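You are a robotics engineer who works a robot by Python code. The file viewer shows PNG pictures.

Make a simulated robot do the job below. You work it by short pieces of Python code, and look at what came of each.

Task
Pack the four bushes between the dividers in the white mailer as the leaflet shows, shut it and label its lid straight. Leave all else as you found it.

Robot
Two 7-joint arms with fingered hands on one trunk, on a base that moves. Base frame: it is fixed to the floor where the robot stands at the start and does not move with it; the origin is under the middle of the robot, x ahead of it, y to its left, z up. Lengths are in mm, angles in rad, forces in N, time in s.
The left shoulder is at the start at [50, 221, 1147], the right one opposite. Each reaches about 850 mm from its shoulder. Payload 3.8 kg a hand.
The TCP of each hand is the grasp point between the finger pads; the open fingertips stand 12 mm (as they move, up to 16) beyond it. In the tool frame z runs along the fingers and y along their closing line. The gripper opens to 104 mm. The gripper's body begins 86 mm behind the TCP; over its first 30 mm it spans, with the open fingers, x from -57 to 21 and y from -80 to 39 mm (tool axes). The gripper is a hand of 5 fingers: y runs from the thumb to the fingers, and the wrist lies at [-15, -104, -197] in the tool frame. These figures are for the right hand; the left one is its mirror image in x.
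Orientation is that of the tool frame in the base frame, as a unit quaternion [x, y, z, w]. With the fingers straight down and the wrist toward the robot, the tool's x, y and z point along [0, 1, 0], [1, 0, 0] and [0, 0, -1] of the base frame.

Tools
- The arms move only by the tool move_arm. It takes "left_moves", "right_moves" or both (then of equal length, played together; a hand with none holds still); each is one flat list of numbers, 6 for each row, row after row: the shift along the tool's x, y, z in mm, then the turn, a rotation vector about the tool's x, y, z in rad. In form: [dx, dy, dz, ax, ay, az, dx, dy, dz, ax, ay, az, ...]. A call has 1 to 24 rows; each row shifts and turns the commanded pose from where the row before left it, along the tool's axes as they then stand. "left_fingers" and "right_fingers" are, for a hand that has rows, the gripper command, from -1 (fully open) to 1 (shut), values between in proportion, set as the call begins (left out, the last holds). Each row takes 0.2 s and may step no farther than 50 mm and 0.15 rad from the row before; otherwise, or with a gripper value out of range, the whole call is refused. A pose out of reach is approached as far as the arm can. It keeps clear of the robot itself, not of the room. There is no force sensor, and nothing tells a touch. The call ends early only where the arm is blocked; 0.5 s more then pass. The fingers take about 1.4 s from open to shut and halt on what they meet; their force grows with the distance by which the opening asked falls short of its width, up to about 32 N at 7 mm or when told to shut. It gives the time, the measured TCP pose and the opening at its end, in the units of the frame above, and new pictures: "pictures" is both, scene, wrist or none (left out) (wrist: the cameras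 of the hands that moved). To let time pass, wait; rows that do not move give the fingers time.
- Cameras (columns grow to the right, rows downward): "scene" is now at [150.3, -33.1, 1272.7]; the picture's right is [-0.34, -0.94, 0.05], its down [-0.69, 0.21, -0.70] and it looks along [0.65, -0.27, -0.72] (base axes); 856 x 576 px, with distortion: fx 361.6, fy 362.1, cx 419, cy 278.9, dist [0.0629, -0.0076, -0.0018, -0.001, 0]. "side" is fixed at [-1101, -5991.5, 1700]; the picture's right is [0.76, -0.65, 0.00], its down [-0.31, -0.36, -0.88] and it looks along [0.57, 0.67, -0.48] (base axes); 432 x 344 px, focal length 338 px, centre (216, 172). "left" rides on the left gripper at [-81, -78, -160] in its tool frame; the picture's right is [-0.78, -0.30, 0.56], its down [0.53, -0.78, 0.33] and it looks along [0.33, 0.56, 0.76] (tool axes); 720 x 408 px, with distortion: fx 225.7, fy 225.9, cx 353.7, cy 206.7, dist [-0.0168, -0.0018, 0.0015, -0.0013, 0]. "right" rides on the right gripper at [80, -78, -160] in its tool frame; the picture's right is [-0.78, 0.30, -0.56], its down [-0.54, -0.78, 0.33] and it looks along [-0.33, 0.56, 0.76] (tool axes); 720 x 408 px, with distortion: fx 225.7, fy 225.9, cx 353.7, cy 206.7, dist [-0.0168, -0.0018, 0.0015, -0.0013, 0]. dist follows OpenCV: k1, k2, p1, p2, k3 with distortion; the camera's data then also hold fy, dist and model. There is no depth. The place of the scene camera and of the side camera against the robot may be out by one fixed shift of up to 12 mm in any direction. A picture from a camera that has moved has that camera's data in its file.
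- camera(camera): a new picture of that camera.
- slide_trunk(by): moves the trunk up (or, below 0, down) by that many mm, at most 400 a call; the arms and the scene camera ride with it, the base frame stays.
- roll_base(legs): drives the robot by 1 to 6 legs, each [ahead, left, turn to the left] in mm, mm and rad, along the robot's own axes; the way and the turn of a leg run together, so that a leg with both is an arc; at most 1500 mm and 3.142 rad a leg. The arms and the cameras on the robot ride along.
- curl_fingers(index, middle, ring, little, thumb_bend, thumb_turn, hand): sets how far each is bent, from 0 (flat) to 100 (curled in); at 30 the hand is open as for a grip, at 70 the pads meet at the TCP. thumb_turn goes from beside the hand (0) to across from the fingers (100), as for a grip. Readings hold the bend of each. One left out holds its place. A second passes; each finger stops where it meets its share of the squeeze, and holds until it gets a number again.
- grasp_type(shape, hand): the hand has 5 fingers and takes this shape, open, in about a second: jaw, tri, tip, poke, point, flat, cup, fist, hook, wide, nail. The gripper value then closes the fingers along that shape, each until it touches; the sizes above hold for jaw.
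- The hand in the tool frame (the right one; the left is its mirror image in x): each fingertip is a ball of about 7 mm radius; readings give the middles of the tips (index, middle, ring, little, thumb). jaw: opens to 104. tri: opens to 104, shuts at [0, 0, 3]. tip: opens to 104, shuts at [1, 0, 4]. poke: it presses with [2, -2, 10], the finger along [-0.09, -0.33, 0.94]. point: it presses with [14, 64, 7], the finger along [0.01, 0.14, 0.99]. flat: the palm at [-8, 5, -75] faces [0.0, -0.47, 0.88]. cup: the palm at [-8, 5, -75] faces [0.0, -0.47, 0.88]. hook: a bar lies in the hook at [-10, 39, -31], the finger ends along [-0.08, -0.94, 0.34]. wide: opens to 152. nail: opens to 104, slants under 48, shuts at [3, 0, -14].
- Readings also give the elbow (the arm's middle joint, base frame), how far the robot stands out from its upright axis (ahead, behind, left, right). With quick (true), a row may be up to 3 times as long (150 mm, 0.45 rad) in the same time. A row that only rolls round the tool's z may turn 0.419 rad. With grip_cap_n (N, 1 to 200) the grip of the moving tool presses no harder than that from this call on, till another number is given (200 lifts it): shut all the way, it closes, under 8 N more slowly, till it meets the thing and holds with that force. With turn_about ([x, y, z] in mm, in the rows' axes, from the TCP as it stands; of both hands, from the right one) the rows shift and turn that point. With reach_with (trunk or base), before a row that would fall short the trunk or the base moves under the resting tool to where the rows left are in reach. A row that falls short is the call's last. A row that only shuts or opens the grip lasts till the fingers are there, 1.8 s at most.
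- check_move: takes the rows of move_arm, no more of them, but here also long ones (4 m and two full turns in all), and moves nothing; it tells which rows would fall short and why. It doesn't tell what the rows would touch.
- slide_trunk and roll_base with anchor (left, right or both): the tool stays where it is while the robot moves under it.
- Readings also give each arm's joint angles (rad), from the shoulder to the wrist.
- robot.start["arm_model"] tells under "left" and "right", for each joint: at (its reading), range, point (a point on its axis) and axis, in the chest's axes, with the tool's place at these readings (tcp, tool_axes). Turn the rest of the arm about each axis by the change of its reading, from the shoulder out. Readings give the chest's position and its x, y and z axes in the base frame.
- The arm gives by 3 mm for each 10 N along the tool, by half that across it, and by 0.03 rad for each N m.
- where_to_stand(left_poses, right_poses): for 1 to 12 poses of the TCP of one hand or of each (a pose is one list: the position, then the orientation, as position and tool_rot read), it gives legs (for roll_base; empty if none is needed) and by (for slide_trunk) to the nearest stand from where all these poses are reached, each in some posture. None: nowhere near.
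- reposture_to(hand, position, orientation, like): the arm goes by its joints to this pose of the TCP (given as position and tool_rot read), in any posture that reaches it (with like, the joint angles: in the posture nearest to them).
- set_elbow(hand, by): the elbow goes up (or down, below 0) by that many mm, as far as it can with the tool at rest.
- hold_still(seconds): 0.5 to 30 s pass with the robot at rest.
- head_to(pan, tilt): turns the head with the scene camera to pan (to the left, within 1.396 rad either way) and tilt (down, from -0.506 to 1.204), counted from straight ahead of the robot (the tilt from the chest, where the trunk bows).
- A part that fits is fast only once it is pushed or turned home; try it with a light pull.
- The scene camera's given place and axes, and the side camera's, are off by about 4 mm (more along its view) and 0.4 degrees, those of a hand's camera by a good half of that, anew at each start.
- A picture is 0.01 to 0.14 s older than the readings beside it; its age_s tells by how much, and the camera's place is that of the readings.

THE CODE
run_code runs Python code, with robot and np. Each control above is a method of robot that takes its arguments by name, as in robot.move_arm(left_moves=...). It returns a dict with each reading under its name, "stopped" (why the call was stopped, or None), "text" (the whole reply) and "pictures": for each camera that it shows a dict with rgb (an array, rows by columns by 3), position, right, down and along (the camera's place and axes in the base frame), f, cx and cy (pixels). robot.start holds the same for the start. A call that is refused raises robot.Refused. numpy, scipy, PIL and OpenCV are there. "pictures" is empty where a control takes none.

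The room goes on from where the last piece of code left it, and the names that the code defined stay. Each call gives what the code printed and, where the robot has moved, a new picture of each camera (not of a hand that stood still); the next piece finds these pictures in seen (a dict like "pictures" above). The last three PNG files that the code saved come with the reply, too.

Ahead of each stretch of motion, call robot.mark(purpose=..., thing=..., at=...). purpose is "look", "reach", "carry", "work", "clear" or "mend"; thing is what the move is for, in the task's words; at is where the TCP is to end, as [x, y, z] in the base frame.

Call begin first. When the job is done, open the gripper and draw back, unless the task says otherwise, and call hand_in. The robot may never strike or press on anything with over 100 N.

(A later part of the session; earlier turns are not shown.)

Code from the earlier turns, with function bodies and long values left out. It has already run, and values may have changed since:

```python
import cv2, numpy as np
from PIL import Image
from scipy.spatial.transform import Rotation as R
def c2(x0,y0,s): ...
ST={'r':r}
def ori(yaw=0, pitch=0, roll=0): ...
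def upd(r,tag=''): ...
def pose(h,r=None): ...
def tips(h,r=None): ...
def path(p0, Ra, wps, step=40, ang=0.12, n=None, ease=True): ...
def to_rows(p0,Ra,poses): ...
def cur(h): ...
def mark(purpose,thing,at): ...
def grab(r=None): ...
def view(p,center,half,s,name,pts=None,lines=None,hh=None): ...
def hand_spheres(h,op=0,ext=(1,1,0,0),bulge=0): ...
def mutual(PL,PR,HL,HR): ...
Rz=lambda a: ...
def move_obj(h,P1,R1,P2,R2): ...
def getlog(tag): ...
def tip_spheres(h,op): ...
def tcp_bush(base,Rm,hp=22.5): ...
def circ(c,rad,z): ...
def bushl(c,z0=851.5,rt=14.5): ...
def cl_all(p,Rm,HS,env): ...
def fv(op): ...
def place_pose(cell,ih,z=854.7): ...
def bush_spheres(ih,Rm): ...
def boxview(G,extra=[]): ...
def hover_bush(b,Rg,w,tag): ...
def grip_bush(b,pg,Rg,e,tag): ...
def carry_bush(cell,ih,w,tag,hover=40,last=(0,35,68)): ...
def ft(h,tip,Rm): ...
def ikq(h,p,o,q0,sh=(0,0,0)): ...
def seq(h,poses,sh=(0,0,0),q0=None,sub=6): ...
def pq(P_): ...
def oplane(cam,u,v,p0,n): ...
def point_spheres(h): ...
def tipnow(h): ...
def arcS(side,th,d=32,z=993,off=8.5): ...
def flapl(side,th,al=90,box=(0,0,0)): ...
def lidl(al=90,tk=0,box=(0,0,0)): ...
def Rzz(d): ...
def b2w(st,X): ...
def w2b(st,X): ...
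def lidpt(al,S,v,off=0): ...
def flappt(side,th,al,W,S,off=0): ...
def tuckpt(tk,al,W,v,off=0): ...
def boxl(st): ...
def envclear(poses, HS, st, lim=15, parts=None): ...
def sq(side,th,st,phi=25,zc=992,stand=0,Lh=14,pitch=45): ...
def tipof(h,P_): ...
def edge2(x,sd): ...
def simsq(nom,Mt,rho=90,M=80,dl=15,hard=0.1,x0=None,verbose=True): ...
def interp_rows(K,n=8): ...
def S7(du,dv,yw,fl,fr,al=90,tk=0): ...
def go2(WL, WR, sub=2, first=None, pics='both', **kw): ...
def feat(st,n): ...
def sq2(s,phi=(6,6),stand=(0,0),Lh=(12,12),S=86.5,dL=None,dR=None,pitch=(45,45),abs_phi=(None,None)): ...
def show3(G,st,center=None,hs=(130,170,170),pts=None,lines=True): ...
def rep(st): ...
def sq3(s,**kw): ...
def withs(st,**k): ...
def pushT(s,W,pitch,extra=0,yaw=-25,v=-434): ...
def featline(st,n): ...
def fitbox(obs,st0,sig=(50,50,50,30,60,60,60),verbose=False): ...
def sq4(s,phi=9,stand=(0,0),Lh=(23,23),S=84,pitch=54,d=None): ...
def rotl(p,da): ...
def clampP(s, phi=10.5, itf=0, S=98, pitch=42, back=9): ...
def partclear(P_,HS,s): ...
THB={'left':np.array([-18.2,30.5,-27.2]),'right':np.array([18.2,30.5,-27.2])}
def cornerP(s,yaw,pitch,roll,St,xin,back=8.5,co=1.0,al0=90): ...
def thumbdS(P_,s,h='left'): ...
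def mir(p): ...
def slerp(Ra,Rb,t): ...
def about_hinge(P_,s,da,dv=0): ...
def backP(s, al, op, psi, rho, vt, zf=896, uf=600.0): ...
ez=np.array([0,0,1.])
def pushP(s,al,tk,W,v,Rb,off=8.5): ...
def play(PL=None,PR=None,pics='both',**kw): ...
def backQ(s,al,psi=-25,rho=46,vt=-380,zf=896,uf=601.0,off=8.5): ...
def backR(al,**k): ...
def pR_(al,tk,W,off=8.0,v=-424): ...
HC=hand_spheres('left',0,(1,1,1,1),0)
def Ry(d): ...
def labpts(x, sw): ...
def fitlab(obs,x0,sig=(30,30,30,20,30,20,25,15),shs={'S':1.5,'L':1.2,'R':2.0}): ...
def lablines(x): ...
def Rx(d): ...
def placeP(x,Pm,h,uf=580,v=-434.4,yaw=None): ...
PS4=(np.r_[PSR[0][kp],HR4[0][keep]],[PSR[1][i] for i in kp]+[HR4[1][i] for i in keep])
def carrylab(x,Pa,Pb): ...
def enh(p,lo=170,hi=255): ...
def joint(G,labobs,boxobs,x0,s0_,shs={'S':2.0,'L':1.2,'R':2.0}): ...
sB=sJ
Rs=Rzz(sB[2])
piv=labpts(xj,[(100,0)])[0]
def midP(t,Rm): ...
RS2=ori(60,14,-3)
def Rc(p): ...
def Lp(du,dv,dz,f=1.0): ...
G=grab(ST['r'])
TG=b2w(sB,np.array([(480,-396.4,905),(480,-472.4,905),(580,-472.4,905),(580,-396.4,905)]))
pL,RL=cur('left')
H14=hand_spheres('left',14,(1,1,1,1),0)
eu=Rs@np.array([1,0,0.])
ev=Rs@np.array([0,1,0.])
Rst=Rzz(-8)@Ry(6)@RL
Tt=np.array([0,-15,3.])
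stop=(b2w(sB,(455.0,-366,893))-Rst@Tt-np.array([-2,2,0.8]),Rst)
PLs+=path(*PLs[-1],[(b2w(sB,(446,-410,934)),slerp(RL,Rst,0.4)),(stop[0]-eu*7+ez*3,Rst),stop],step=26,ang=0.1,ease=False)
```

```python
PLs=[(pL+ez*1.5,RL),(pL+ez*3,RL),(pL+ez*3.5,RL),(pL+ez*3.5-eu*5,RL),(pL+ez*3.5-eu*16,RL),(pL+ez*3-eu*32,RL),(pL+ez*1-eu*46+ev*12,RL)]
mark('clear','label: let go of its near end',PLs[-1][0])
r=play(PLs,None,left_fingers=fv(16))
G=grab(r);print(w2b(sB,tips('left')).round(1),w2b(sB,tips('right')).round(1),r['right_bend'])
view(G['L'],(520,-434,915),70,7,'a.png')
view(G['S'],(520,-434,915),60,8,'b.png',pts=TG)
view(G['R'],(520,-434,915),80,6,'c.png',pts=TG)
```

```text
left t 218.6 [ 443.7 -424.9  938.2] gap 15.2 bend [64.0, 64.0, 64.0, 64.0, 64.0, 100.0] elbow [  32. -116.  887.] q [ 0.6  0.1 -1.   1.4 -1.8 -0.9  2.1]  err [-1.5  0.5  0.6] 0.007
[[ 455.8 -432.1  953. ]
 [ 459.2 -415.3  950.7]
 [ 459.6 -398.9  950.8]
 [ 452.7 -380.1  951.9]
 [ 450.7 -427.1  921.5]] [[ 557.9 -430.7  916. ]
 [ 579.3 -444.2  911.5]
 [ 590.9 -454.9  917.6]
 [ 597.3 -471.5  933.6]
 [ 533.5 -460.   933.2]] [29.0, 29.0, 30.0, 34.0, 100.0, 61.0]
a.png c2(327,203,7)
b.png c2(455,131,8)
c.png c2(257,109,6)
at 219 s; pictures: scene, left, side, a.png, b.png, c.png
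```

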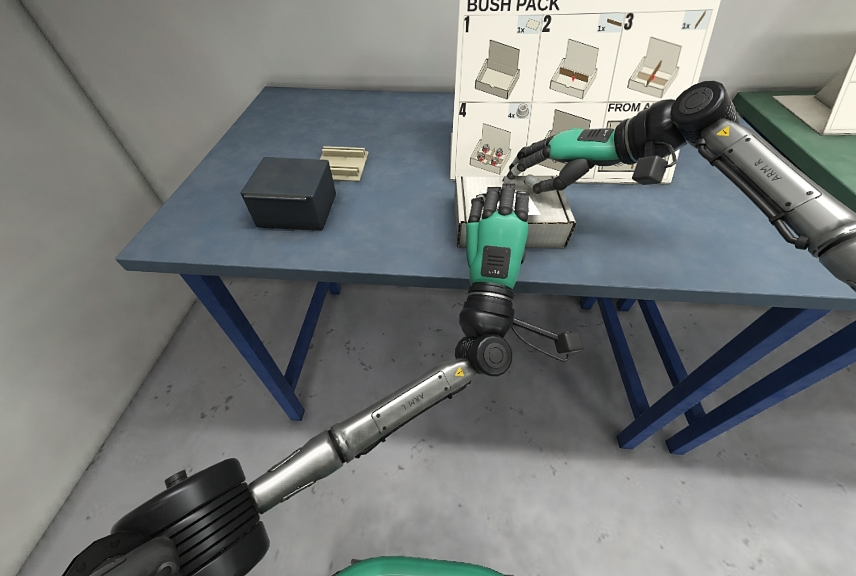

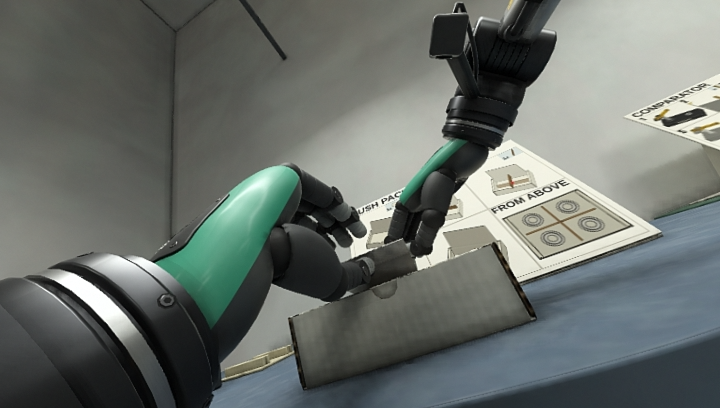

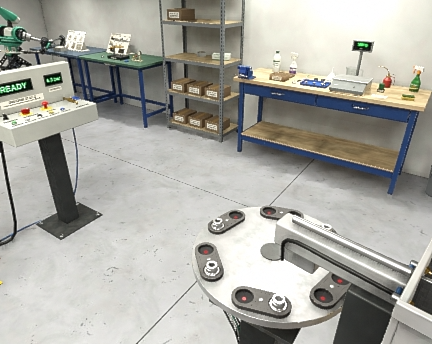

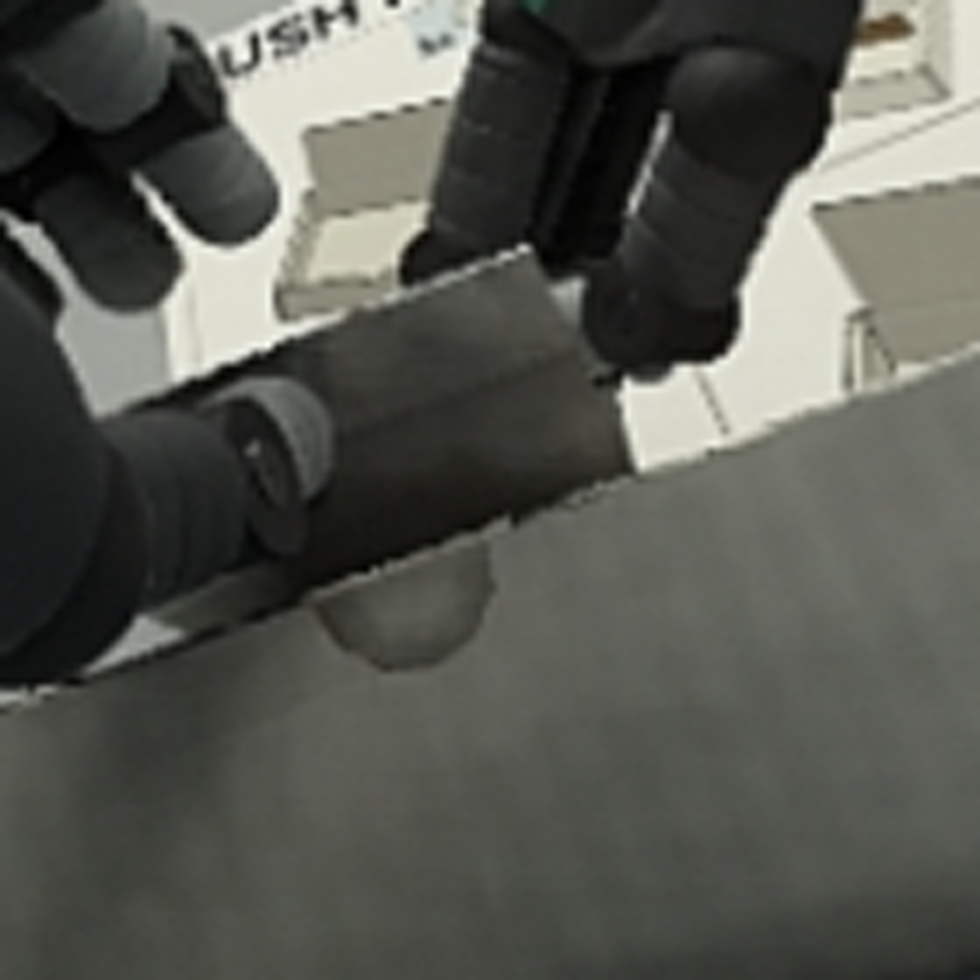

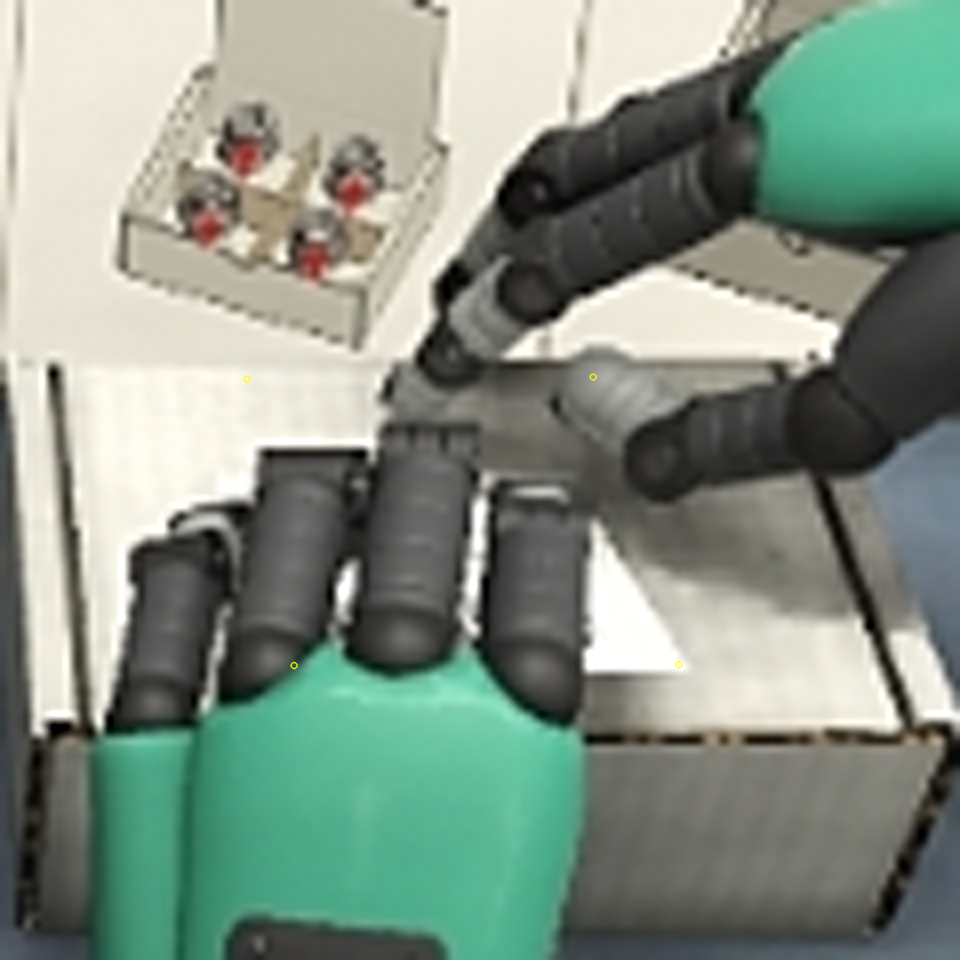

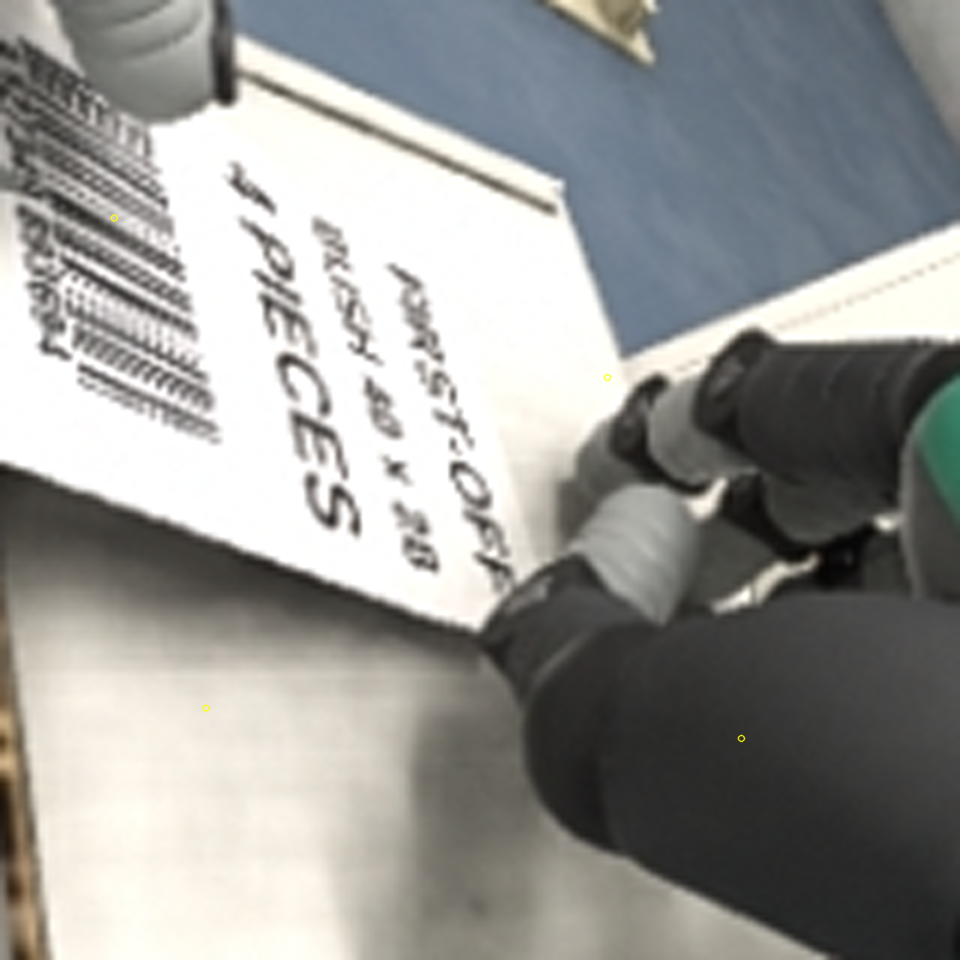

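```python
aL=c2(327,203,7);bS=c2(455,131,8);cR=c2(257,109,6)
Image.fromarray(cv2.resize(G['R']['rgb'][20:340,120:460],None,fx=3,fy=3,interpolation=cv2.INTER_CUBIC)).save('a.png')
Image.fromarray(cv2.resize(G['L']['rgb'][190:408,270:560],None,fx=4,fy=4,interpolation=cv2.INTER_CUBIC)).save('b.png')
view(enh(G['R'],200),(520,-434,915),80,6,'c.png')
print(np.array(ST['r']['right_fingertips']),pose('right')[0]-cur('right')[0],R.from_matrix(pose('right')[1]@cur('right')[1].T).as_rotvec().round(4)*1000)
```

```text
c.png c2(257,109,6)
[[ 13.8  62.6   0. ]
 [-11.2  61.3   5.7]
 [-27.1  60.2   0. ]
 [-42.4  54.1 -17.4]
 [ 17.3  30.7 -26.9]] [0.5 0.1 6. ] [ 18.1 -15.1   1.3]
at 219 s; pictures: a.png, b.png, c.png
```

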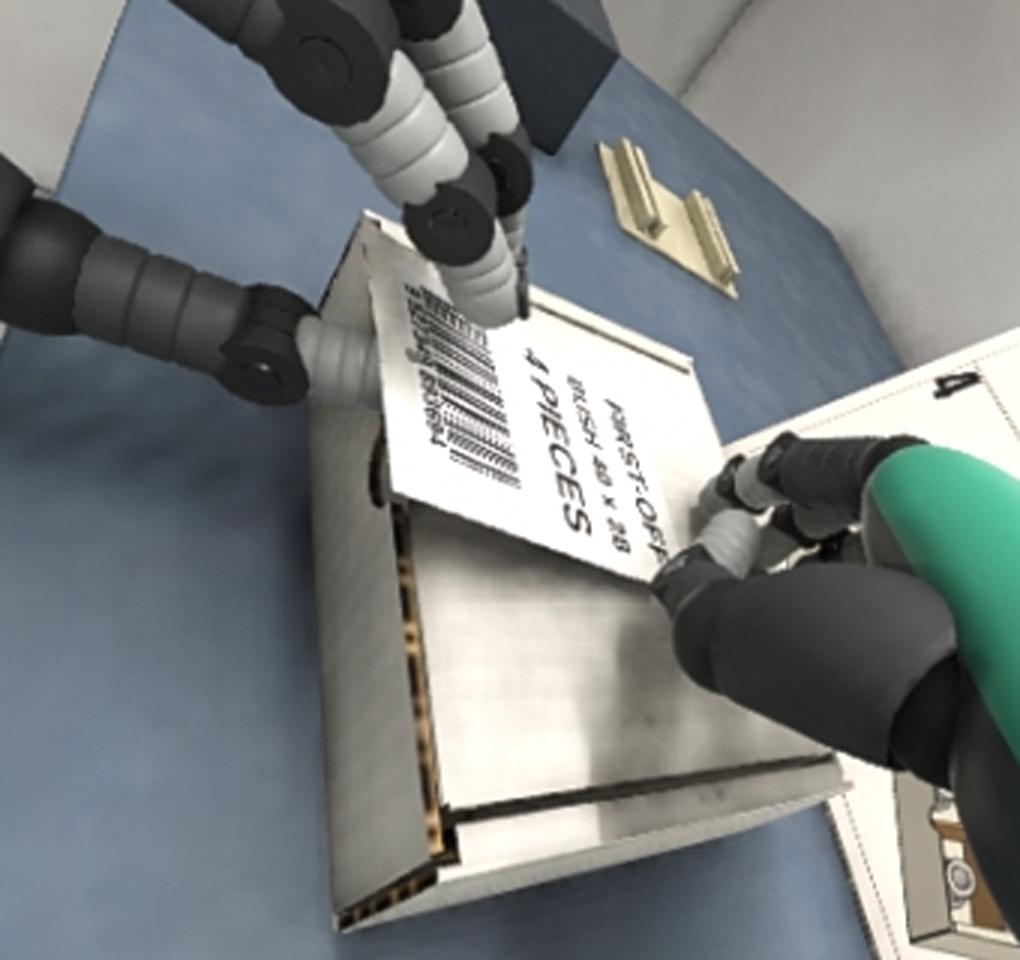

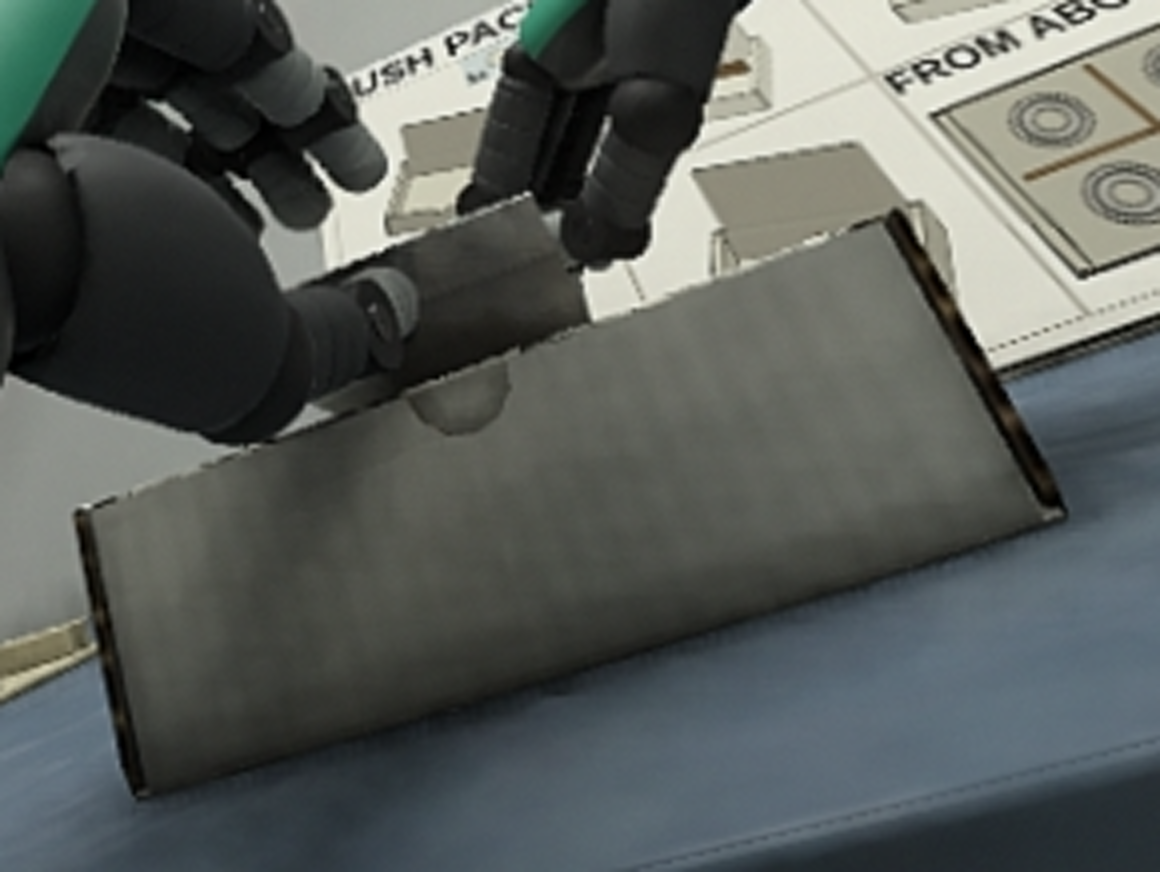

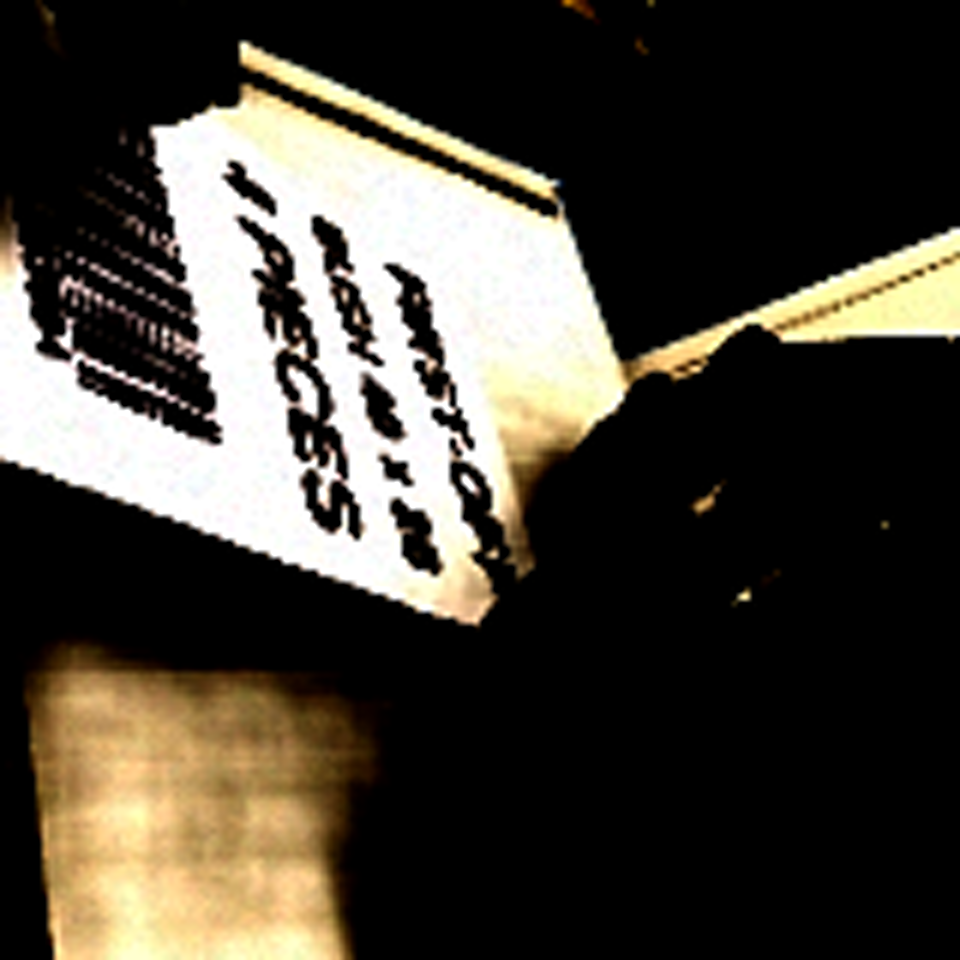

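```python
aR=c2(120,20,3);bL=c2(270,190,4)
labobs={'L':{'NR':bL(531,192),'eN1':bL(400,240),'eR1':bL(578,270),'eR2':bL(588,315),'eL1':bL(315,405)},
'S':{'NR':bS(690,672),'eR1':bS(600,522)},
'R':{'NL':aR(361,235),'NR':aR(391,491),'eR1':aR(520,539),'eR2':aR(640,578),'eF1':cR(500,430),'eF2':cR(480,370)}}
boxobs={'L':{'FLt':bL(79,511),'FLb':bL(137,798),'FRt':bL(898,209),'FRb':bL(1066,514),'notchL':bL(404,397),'notchR':bL(510,352)},
'S':{'FLt':bS(40,735),'FRt':bS(955,738),'FLb':bS(22,925),'FRb':bS(878,935)},
'R':{'FLt':aR(364,211),'BLt':aR(692,358),'FRt':aR(440,868),'FRb':aR(335,930),'BRt':aR(845,765)}}
x0=np.array([436,-420,932,3,15,0,0,0.])
xk,sK=joint(G,labobs,boxobs,x0,sB)
print(w2b(sK,tips('left')).round(1),w2b(sK,tips('right')).round(1))
view(G['R'],(500,-434,915),150,3,'c.png',lines=lablines(xk)+boxl(sK)[-4:-1])
```

```text
label [ 436.9 -423.2  929.3    2.4   15.    -3.    -3.    -3.5] box [-15.3   4.7   3.7] sd [0.6 0.7 0.5 0.4 1.4 0.6 2.7 3.9 0.6 0.8 0.2] shifts [-1.  -0.1 -0.7 -0.5 -0.2  0.7]
[ 0.5 -0.1  6.8 -2.7  5.1  0.3 -0.5 -0.4 -1.1 -0.2 -0.2 -0.3 -0.1 -0.1  0.6 -1.  -1.2  0.8 -0.8 -0.1 -1.5  0.1 -3.  -0.5  0.2  1.3 -0.3  0.1  1.7
 -0.4  0.  -0.3 -0.3 -1.1 -1.8  1.2 -0.4 -0.  -0.7 -0.4  0.4  0.5  3.2 -5.  -0.6 -0.7  1.   1.1 -2.6  1.4  8.1 -0.1  0.4]
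{'NR': [451.9, -460.9, 931.3], 'NL': [453.7, -385.0, 927.4], 'FR': [549.6, -464.3, 910.8], 'FL': [551.4, -388.4, 906.9]}
[[ 464.5 -431.7  953. ]
 [ 468.1 -415.   950.7]
 [ 468.8 -398.6  950.8]
 [ 462.  -379.7  951.9]
 [ 459.5 -426.7  921.5]] [[ 566.6 -431.7  916. ]
 [ 587.8 -445.5  911.5]
 [ 599.3 -456.3  917.6]
 [ 605.5 -473.   933.6]
 [ 541.8 -460.7  933.2]]
c.png c2(169,34,3)
at 219 s; pictures: c.png
```

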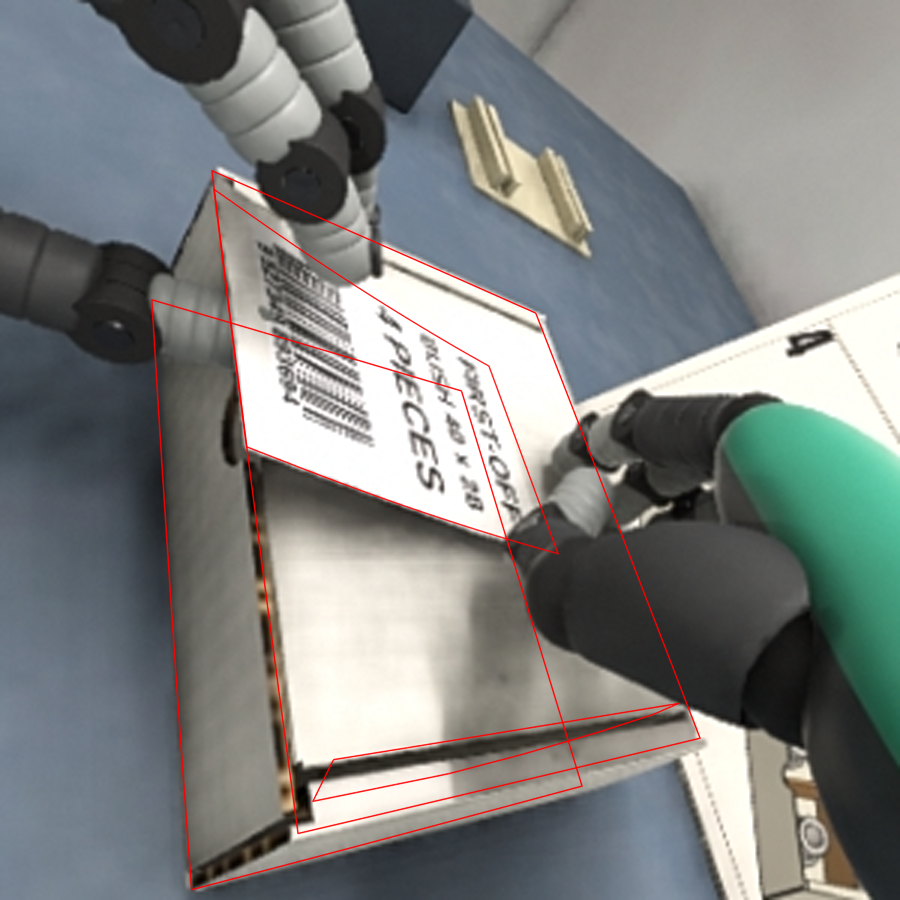

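```python
def remap(P_,sa,sb): return (b2w(sb,w2b(sa,P_[0])),Rzz(sb[2]-sa[2])@P_[1])
lowOld=(pL.copy(),RL.copy())
hov2=remap((lowOld[0]+ez*20+eu*1.0,lowOld[1]),sB,sK)
sB=sK;Rs=Rzz(sB[2]);eu=Rs@np.array([1,0,0.]);ev=Rs@np.array([0,1,0.])
p1,R1=cur('left');pR,RR=cur('right')
PLs=[(p1-ez*2,R1),(p1-ez*3,R1),(p1-ez*3,R1),(p1-ez*2,R1),(p1+ez*6+eu*1,R1),(p1+ez*16+eu*5,R1),(p1+ez*24+eu*14-ev*3,slerp(R1,hov2[1],0.4)),(hov2[0]+ez*5-eu*10+ev*3,hov2[1]),hov2]
upR=midP((580,-500,950),RS2)
PRs=[(pR+ez*12,RR),(pR+ez*28-ev*12,RR),(upR[0]+ev*14-ez*2,RR),upR]+[upR]*5
print(mutual(PLs,PRs,HC,PS4),w2b(sB,hov2[0]))
mark('mend','label: take it back over its place on the lid',hov2[0])
r=play(PLs,PRs,left_fingers=1.0)
G=grab(r);print(w2b(sB,tips('left')).round(1),np.array(r['left_fingertips']),np.array(r['right_fingertips']))
view(G['L'],(520,-434,915),150,3,'a.png')
view(enh(G['S'],150),(520,-434,925),70,7,'b.png')
view(G['R'],(520,-434,915),130,4,'c.png')
```

```text
(55.3, 'f0', 'f0', 8) [ 499.  -438.2  956.6]
left t 221.0 [ 484.  -433.7  957.3] gap 0.3 bend [71.0, 71.0, 72.0, 72.0, 68.0, 100.0] elbow [  60. -140.  905.] q [ 0.7 -0.  -0.9  1.2 -1.8 -0.9  2.1]  err [-0.1  1.7  0.7] 0.006
right t 221.0 [ 532.2 -537.6  938.6] gap 27.2 bend [29.0, 32.0, 30.0, 33.0, 100.0, 61.0] elbow [ 140. -698. 1064.] q [ 1.3  0.6 -0.8  0.9 -1.5  1.2  2.1]  err [ 0.7 -0.4  0.4] 0.002
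[[ 501.7 -443.3  958.1]
 [ 505.3 -427.2  959.5]
 [ 504.5 -410.6  954.8]
 [ 497.8 -392.9  956.1]
 [ 498.9 -437.   948. ]] [[ -6.    0.9   4.1]
 [ 10.3   3.8   3.2]
 [ 26.6   0.   -0.9]
 [ 42.    1.  -12. ]
 [  0.4  -9.2   1.5]] [[ 13.8  62.6   0. ]
 [-11.1  55.6   7. ]
 [-27.1  60.2   0. ]
 [-43.4  53.6 -18.2]
 [ 17.3  30.7 -26.9]]
a.png c2(237,108,3)
b.png c2(446,116,7)
c.png c2(176,38,4)
at 221 s; pictures: scene, right, left, side, a.png, b.png, c.png
```

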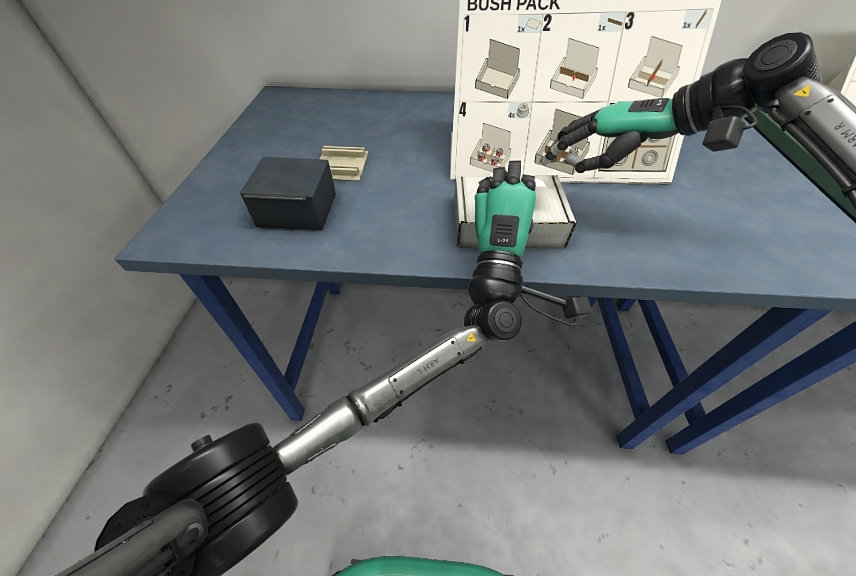

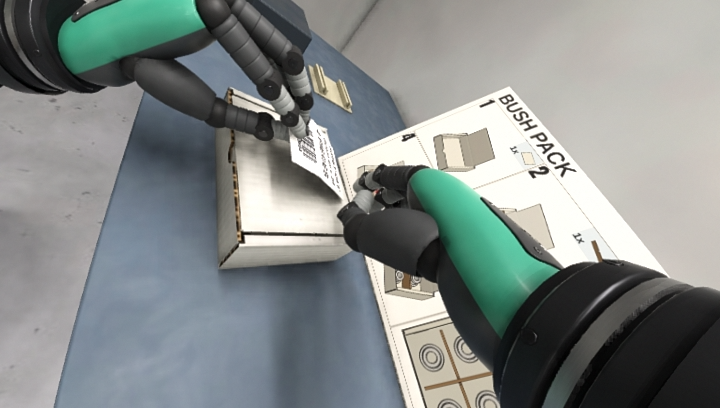

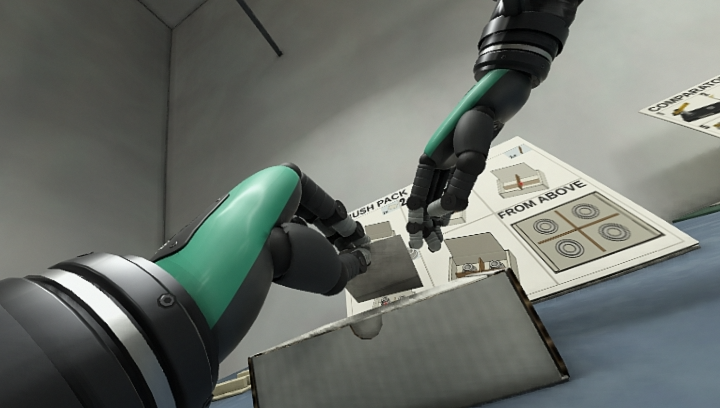

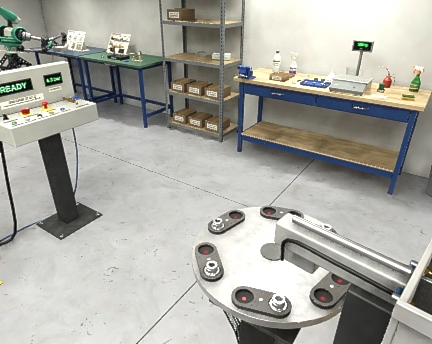

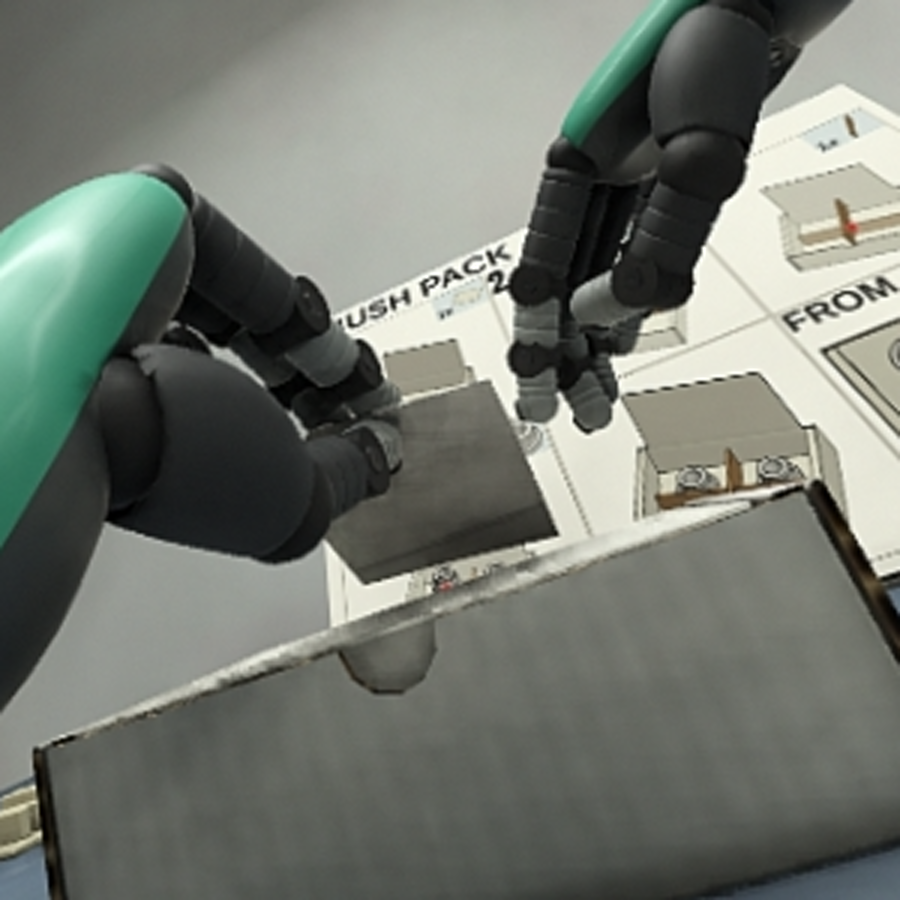

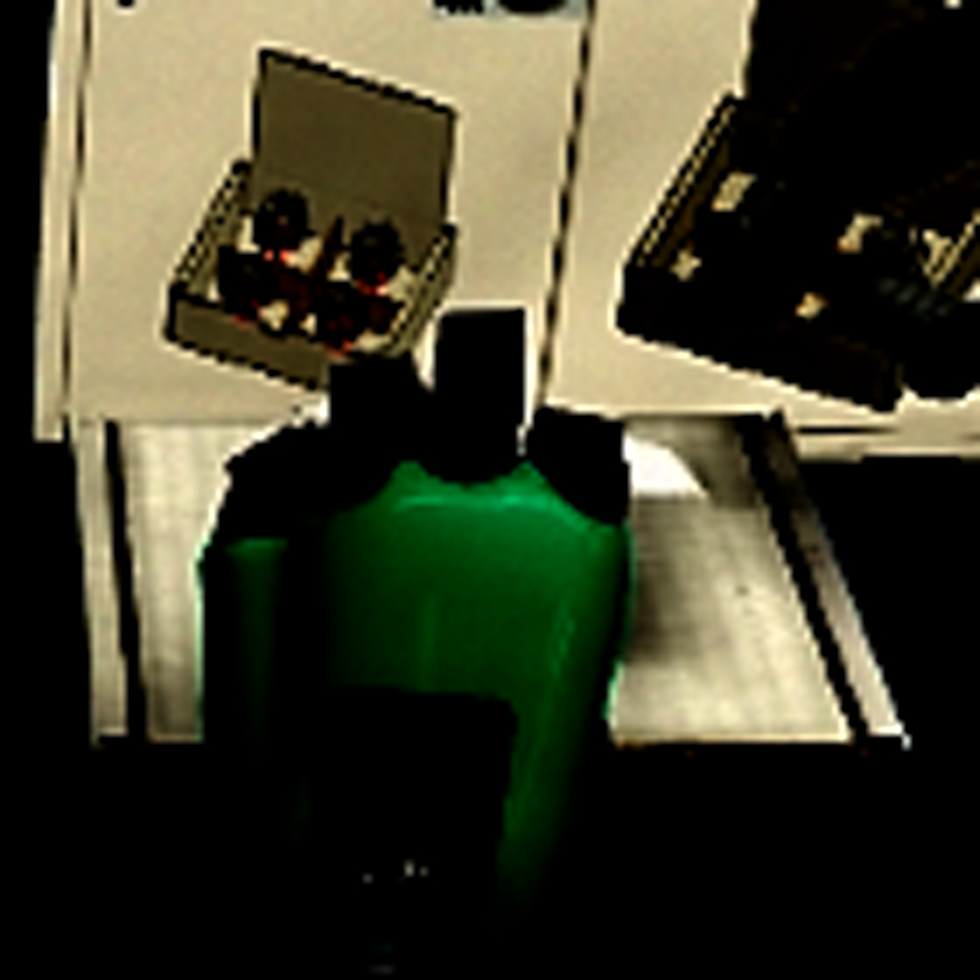

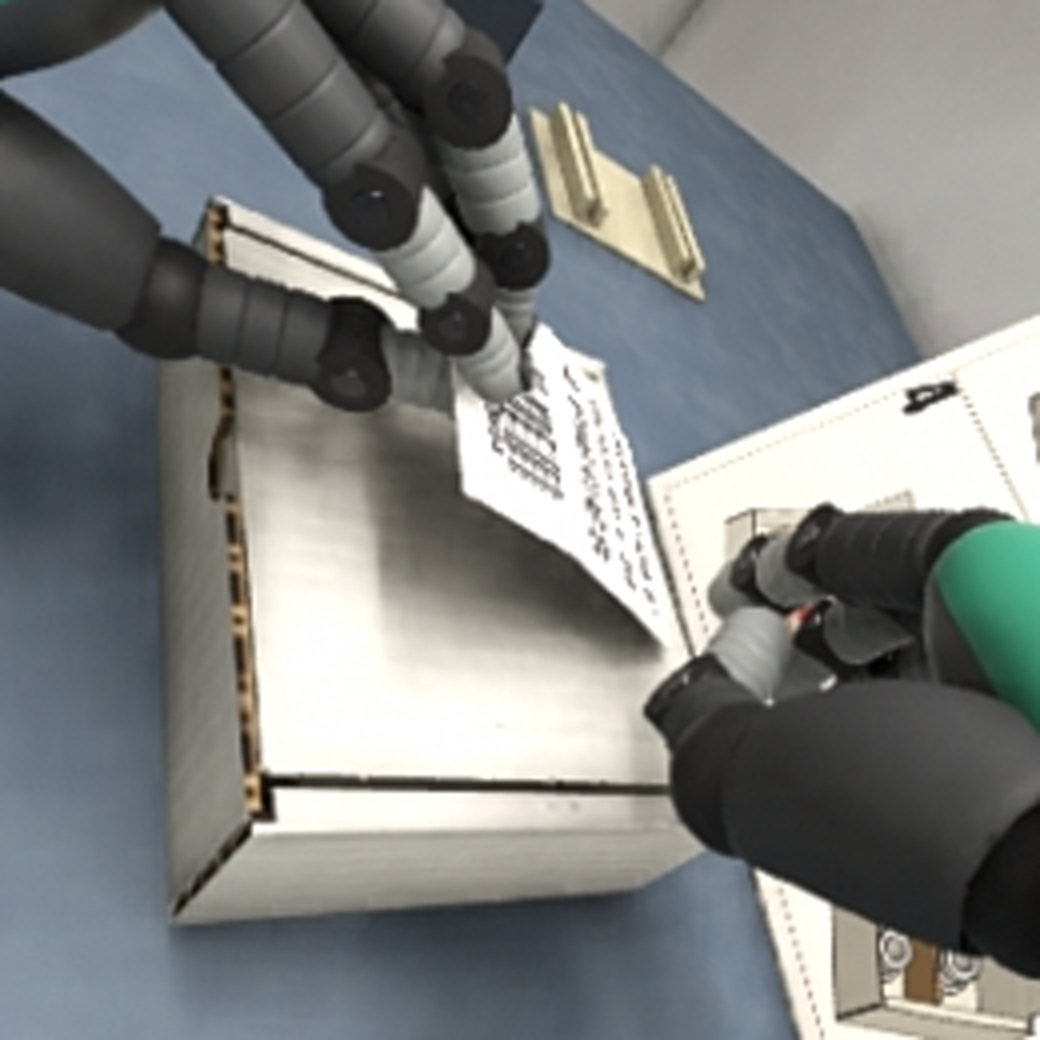

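```python
aL=c2(237,108,3);bS=c2(446,116,7);cR=c2(176,38,4)
labobs={'L':{'NR':aL(490,380),'FR':aL(558,535),'FL':aL(364,585),'eN1':aL(420,400),'eR1':aL(524,456),'eL1':aL(330,545)},
'S':{'NR':bS(712,497),'eR1':bS(680,452)},
'R':{'NR':cR(463,497),'eN1':cR(455,400),'eR1':cR(560,548),'eR2':cR(620,603),'FR':cR(676,652)}}
boxobs={'L':{'FLt':aL(38,749),'FRt':aL(818,481),'notchL':aL(335,652),'notchR':aL(433,620),'FRb':(569,378)},
'S':{'FLt':bS(97,742),'FRt':bS(908,745),'BLt':bS(72,415),'BRt':bS(778,412)},
'R':{'FLt':cR(213,200),'FRt':cR(250,828),'FRb':cR(173,922)}}
xm,sM=joint(G,labobs,boxobs,np.array([476,-432,957,3,14,0,10,6.]),sB)
P_m=pose('left')
view(G['L'],(520,-434,925),100,5,'a.png',lines=lablines(xm))
view(G['R'],(520,-434,925),100,5,'c.png',lines=lablines(xm)+boxl(sM)[-4:-1])
```

```text
label [ 475.  -432.9  956.4    1.3   13.1    5.6   17.2   -3.3] box [-17.    4.2   3.4] sd [0.7 0.8 0.5 0.4 1.4 0.6 2.9 3.8 0.6 0.7 0.2] shifts [-0.3  2.1 -0.5 -1.6  2.2 -0.2]
[ 0.  -0.2  1.   1.  -0.6 -1.3  0.7  1.1 -0.9 -0.2  0.6 -0.5 -0.2  1.  -0.2 -0.4 -1.2 -0.8 -1.3 -0.3  1.7  0.1 -0.9  0.3  0.   0.6  0.7  0.5 -0.7
  1.   0.2 -0.5 -0.3 -0.8  0.4 -0.7  0.9  0.   0.6  0.2  0.3  0.5  1.  -0.6  0.4 -1.1  0.   1.1 -0.1]
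{'NR': [490.4, -472.8, 952.7], 'NL': [493.2, -397.2, 960.1], 'FR': [581.0, -472.1, 911.4], 'FL': [583.7, -396.5, 918.8]}
a.png c2(283,182,5)
c.png c2(211,62,5)
at 221 s; pictures: a.png, c.png
```

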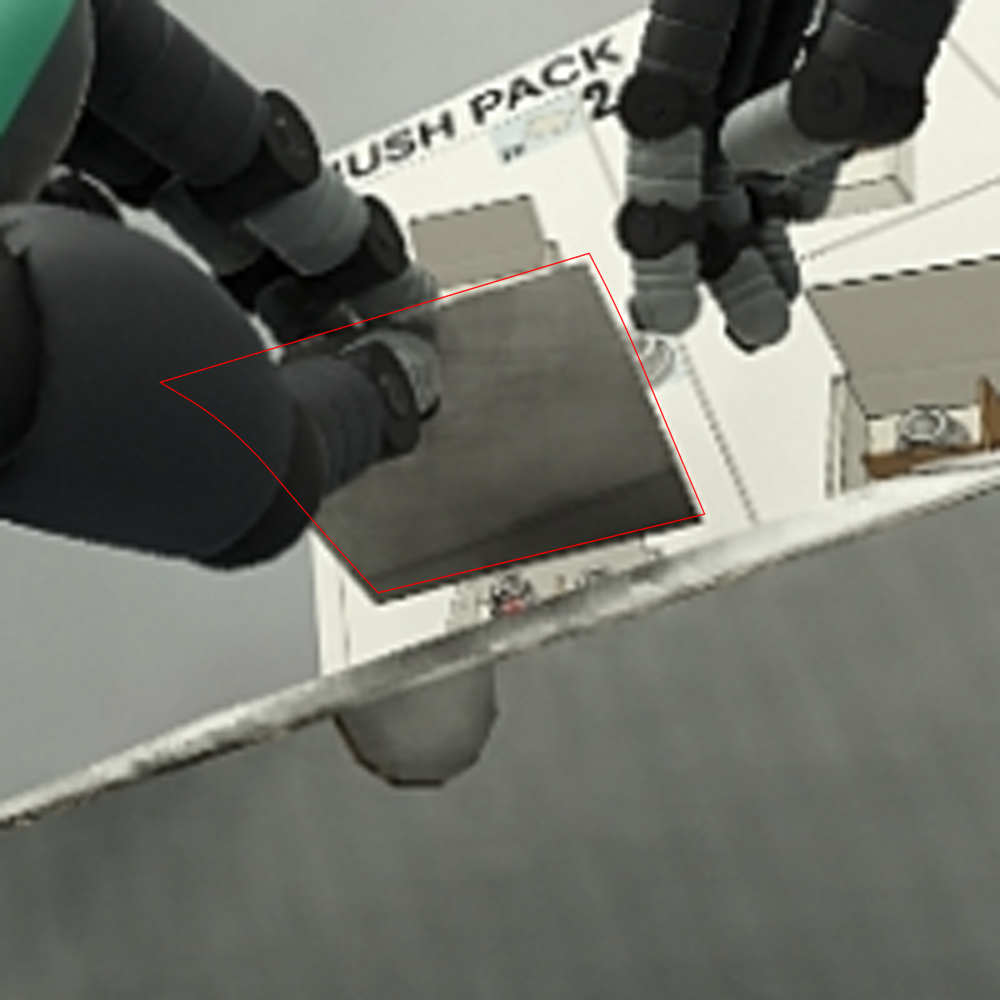

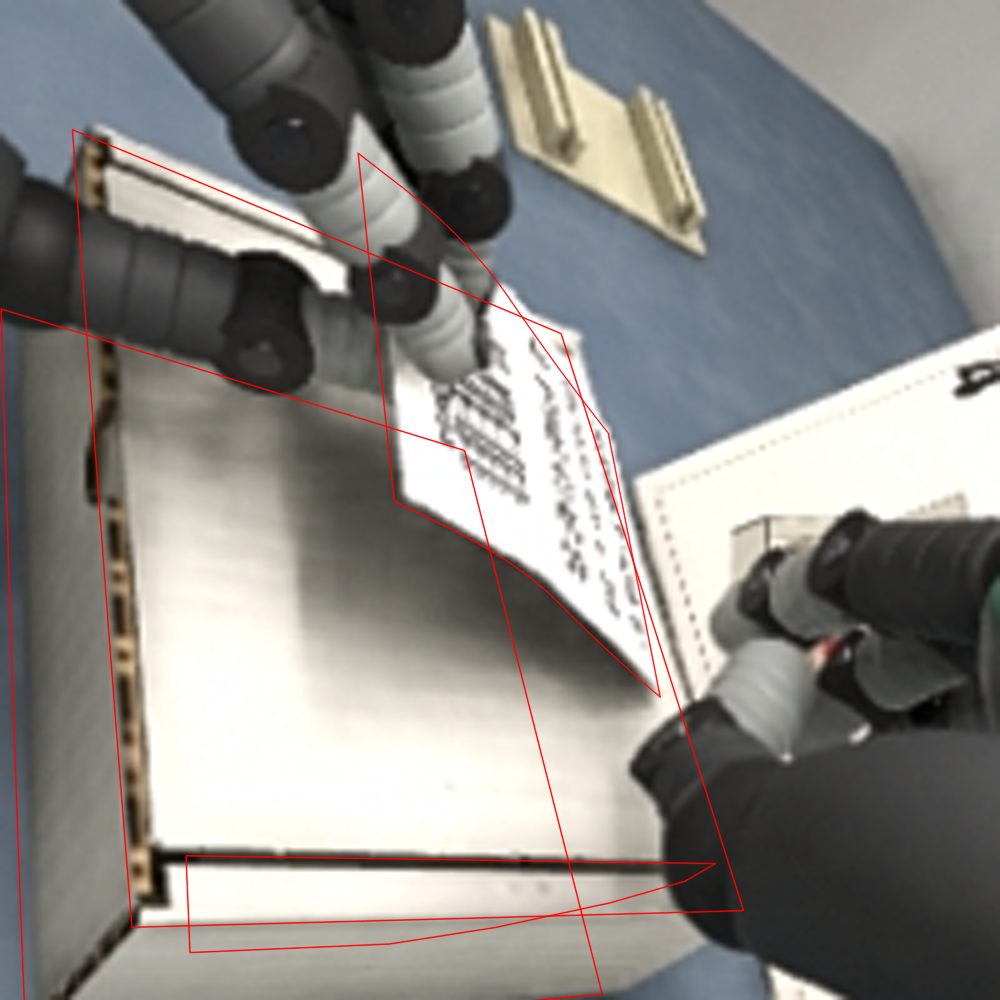

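```python
sB=sM;Rs=Rzz(sB[2]);eu=Rs@np.array([1,0,0.]);ev=Rs@np.array([0,1,0.])
r=upd(robot.curl_fingers(middle=27,hand='right'));print(np.array(r['right_fingertips']),r['right_bend'])
```

```text
[[ 13.8  62.6   0. ]
 [-11.2  64.3   4.5]
 [-27.1  60.2   0. ]
 [-42.8  54.6 -18.3]
 [ 17.3  30.7 -26.9]] [29.0, 27.0, 30.0, 32.0, 100.0, 62.0]
at 222 s; pictures: scene, side
```

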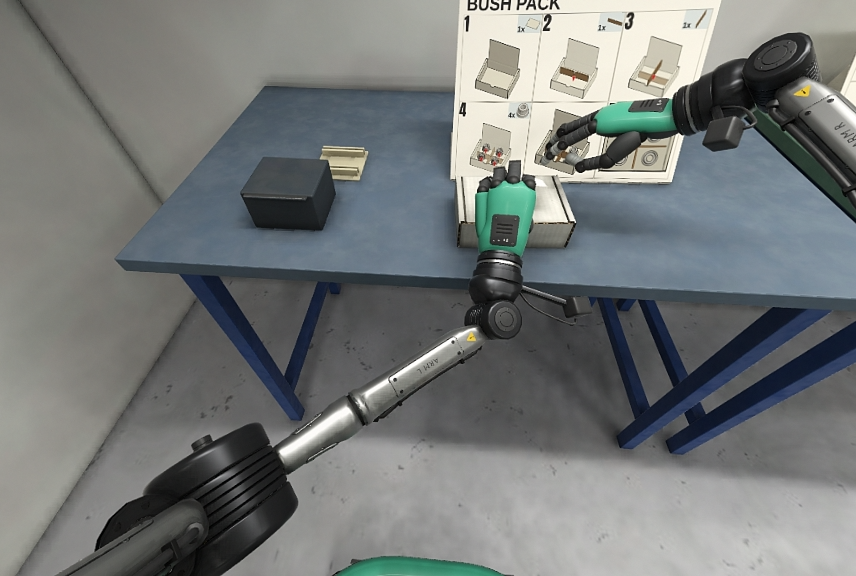

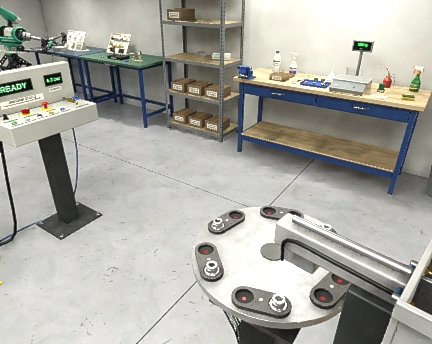

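```python
pL,RL=cur('left');pR,RR=cur('right');eL=P_m[0]-pL
Fc=labpts(xm,[(100,0)])[0];Nc=labpts(xm,[(0,0)])[0]
Rfix=Rs@Rx(-5.2)@Rzz(-xm[3]-0.15)
def Lq(h,f=1.0,uf=579.5):
    Rf=R.from_rotvec(R.from_matrix(Rfix).as_rotvec()*f).as_matrix()
    return (b2w(sB,(uf,-434.4,906+h))-Rf@(Fc-pL),Rf@RL)
td=Lq(0);tdb=w2b(sB,td[0]);print('touch-down TCP',tdb,'now',w2b(sB,pL))
def Lr(du,z,a): return (b2w(sB,(tdb[0]+du,tdb[1],z)),Rs@Ry(a)@Rs.T@td[1])
PLs=[Lq(8,0.6,581),Lq(4,1,580),Lq(-1,1),Lr(-1.8,tdb[2]-7,3),Lr(-3.6,tdb[2]-13,8),Lr(-4.8,tdb[2]-17.5,12)]
PLs+=[PLs[-1]]*2+[Lr(-4.2,tdb[2]-17.5,12)]*2
for P_ in PLs[2:7]: print(w2b(sB,P_[0]).round(1),{k:v[:2] for k,v in envclear([(P_[0]+eL,P_[1])],HC,sB,lim=14).items()})
RT=np.array(ST['r']['right_fingertips'])[:3]
RS3=ori(62,14,-7)
KR=[(580,-499,950),(579,-495,950),(577,-486,949),(574,-470,945),(571,-455,937),(570,-447,927),(570,-446,918),(570,-446,912),(570,-446,907),(570,-446,905)]
PRs=[midP(t,slerp(RR,RS3,min(1,(i+1)/4))) for i,t in enumerate(KR)]
print(w2b(sB,PRs[-1][0]+RT@PRs[-1][1].T).round(1),w2b(sB,PRs[-1][0]+PRs[-1][1]@THB['right']).round(1))
print('mutual',mutual(PLs,PRs,HC,PS4),mutual([(PLs[-1][0]+ez*4,PLs[-1][1])],[(PRs[-1][0]+ez*5,PRs[-1][1])],H14,PS4))
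ck=robot.check_move(left_moves=to_rows(pL,RL,PLs),right_moves=to_rows(pR,RR,PRs))['text'];print(ck[:60])
```

```text
touch-down TCP [ 498.1 -437.1  947.9] now [ 500.8 -438.   956.6]
[ 498.1 -437.1  946.9] {'lid': (11.5, 'th'), 'tuck': (11.5, 'th'), 'box': (12.3, 'th')}
[ 496.3 -437.1  940.9] {'lid': (8.5, 'th'), 'tuck': (8.5, 'th'), 'box': (9.3, 'th')}
[ 494.5 -437.1  934.9] {'lid': (6.1, 'th'), 'tuck': (6.1, 'th'), 'box': (7.1, 'th')}
[ 493.3 -437.1  930.4] {'lid': (4.0, 'th'), 'tuck': (4.0, 'th'), 'box': (5.1, 'th')}
[ 493.3 -437.1  930.4] {'lid': (4.0, 'th'), 'tuck': (4.0, 'th'), 'box': (5.1, 'th')}
[[ 547.  -435.2  905.9]
 [ 570.  -446.   905. ]
 [ 580.5 -458.3  910.3]] [ 521.7 -463.9  923.8]
mutual (16.2, 'f0', 'th', 6) (16.1, 'f0', 'f0', 0)
every row is in reach
left fingertips at the last pose, as n
at 222 s; pictures: scene, side
```

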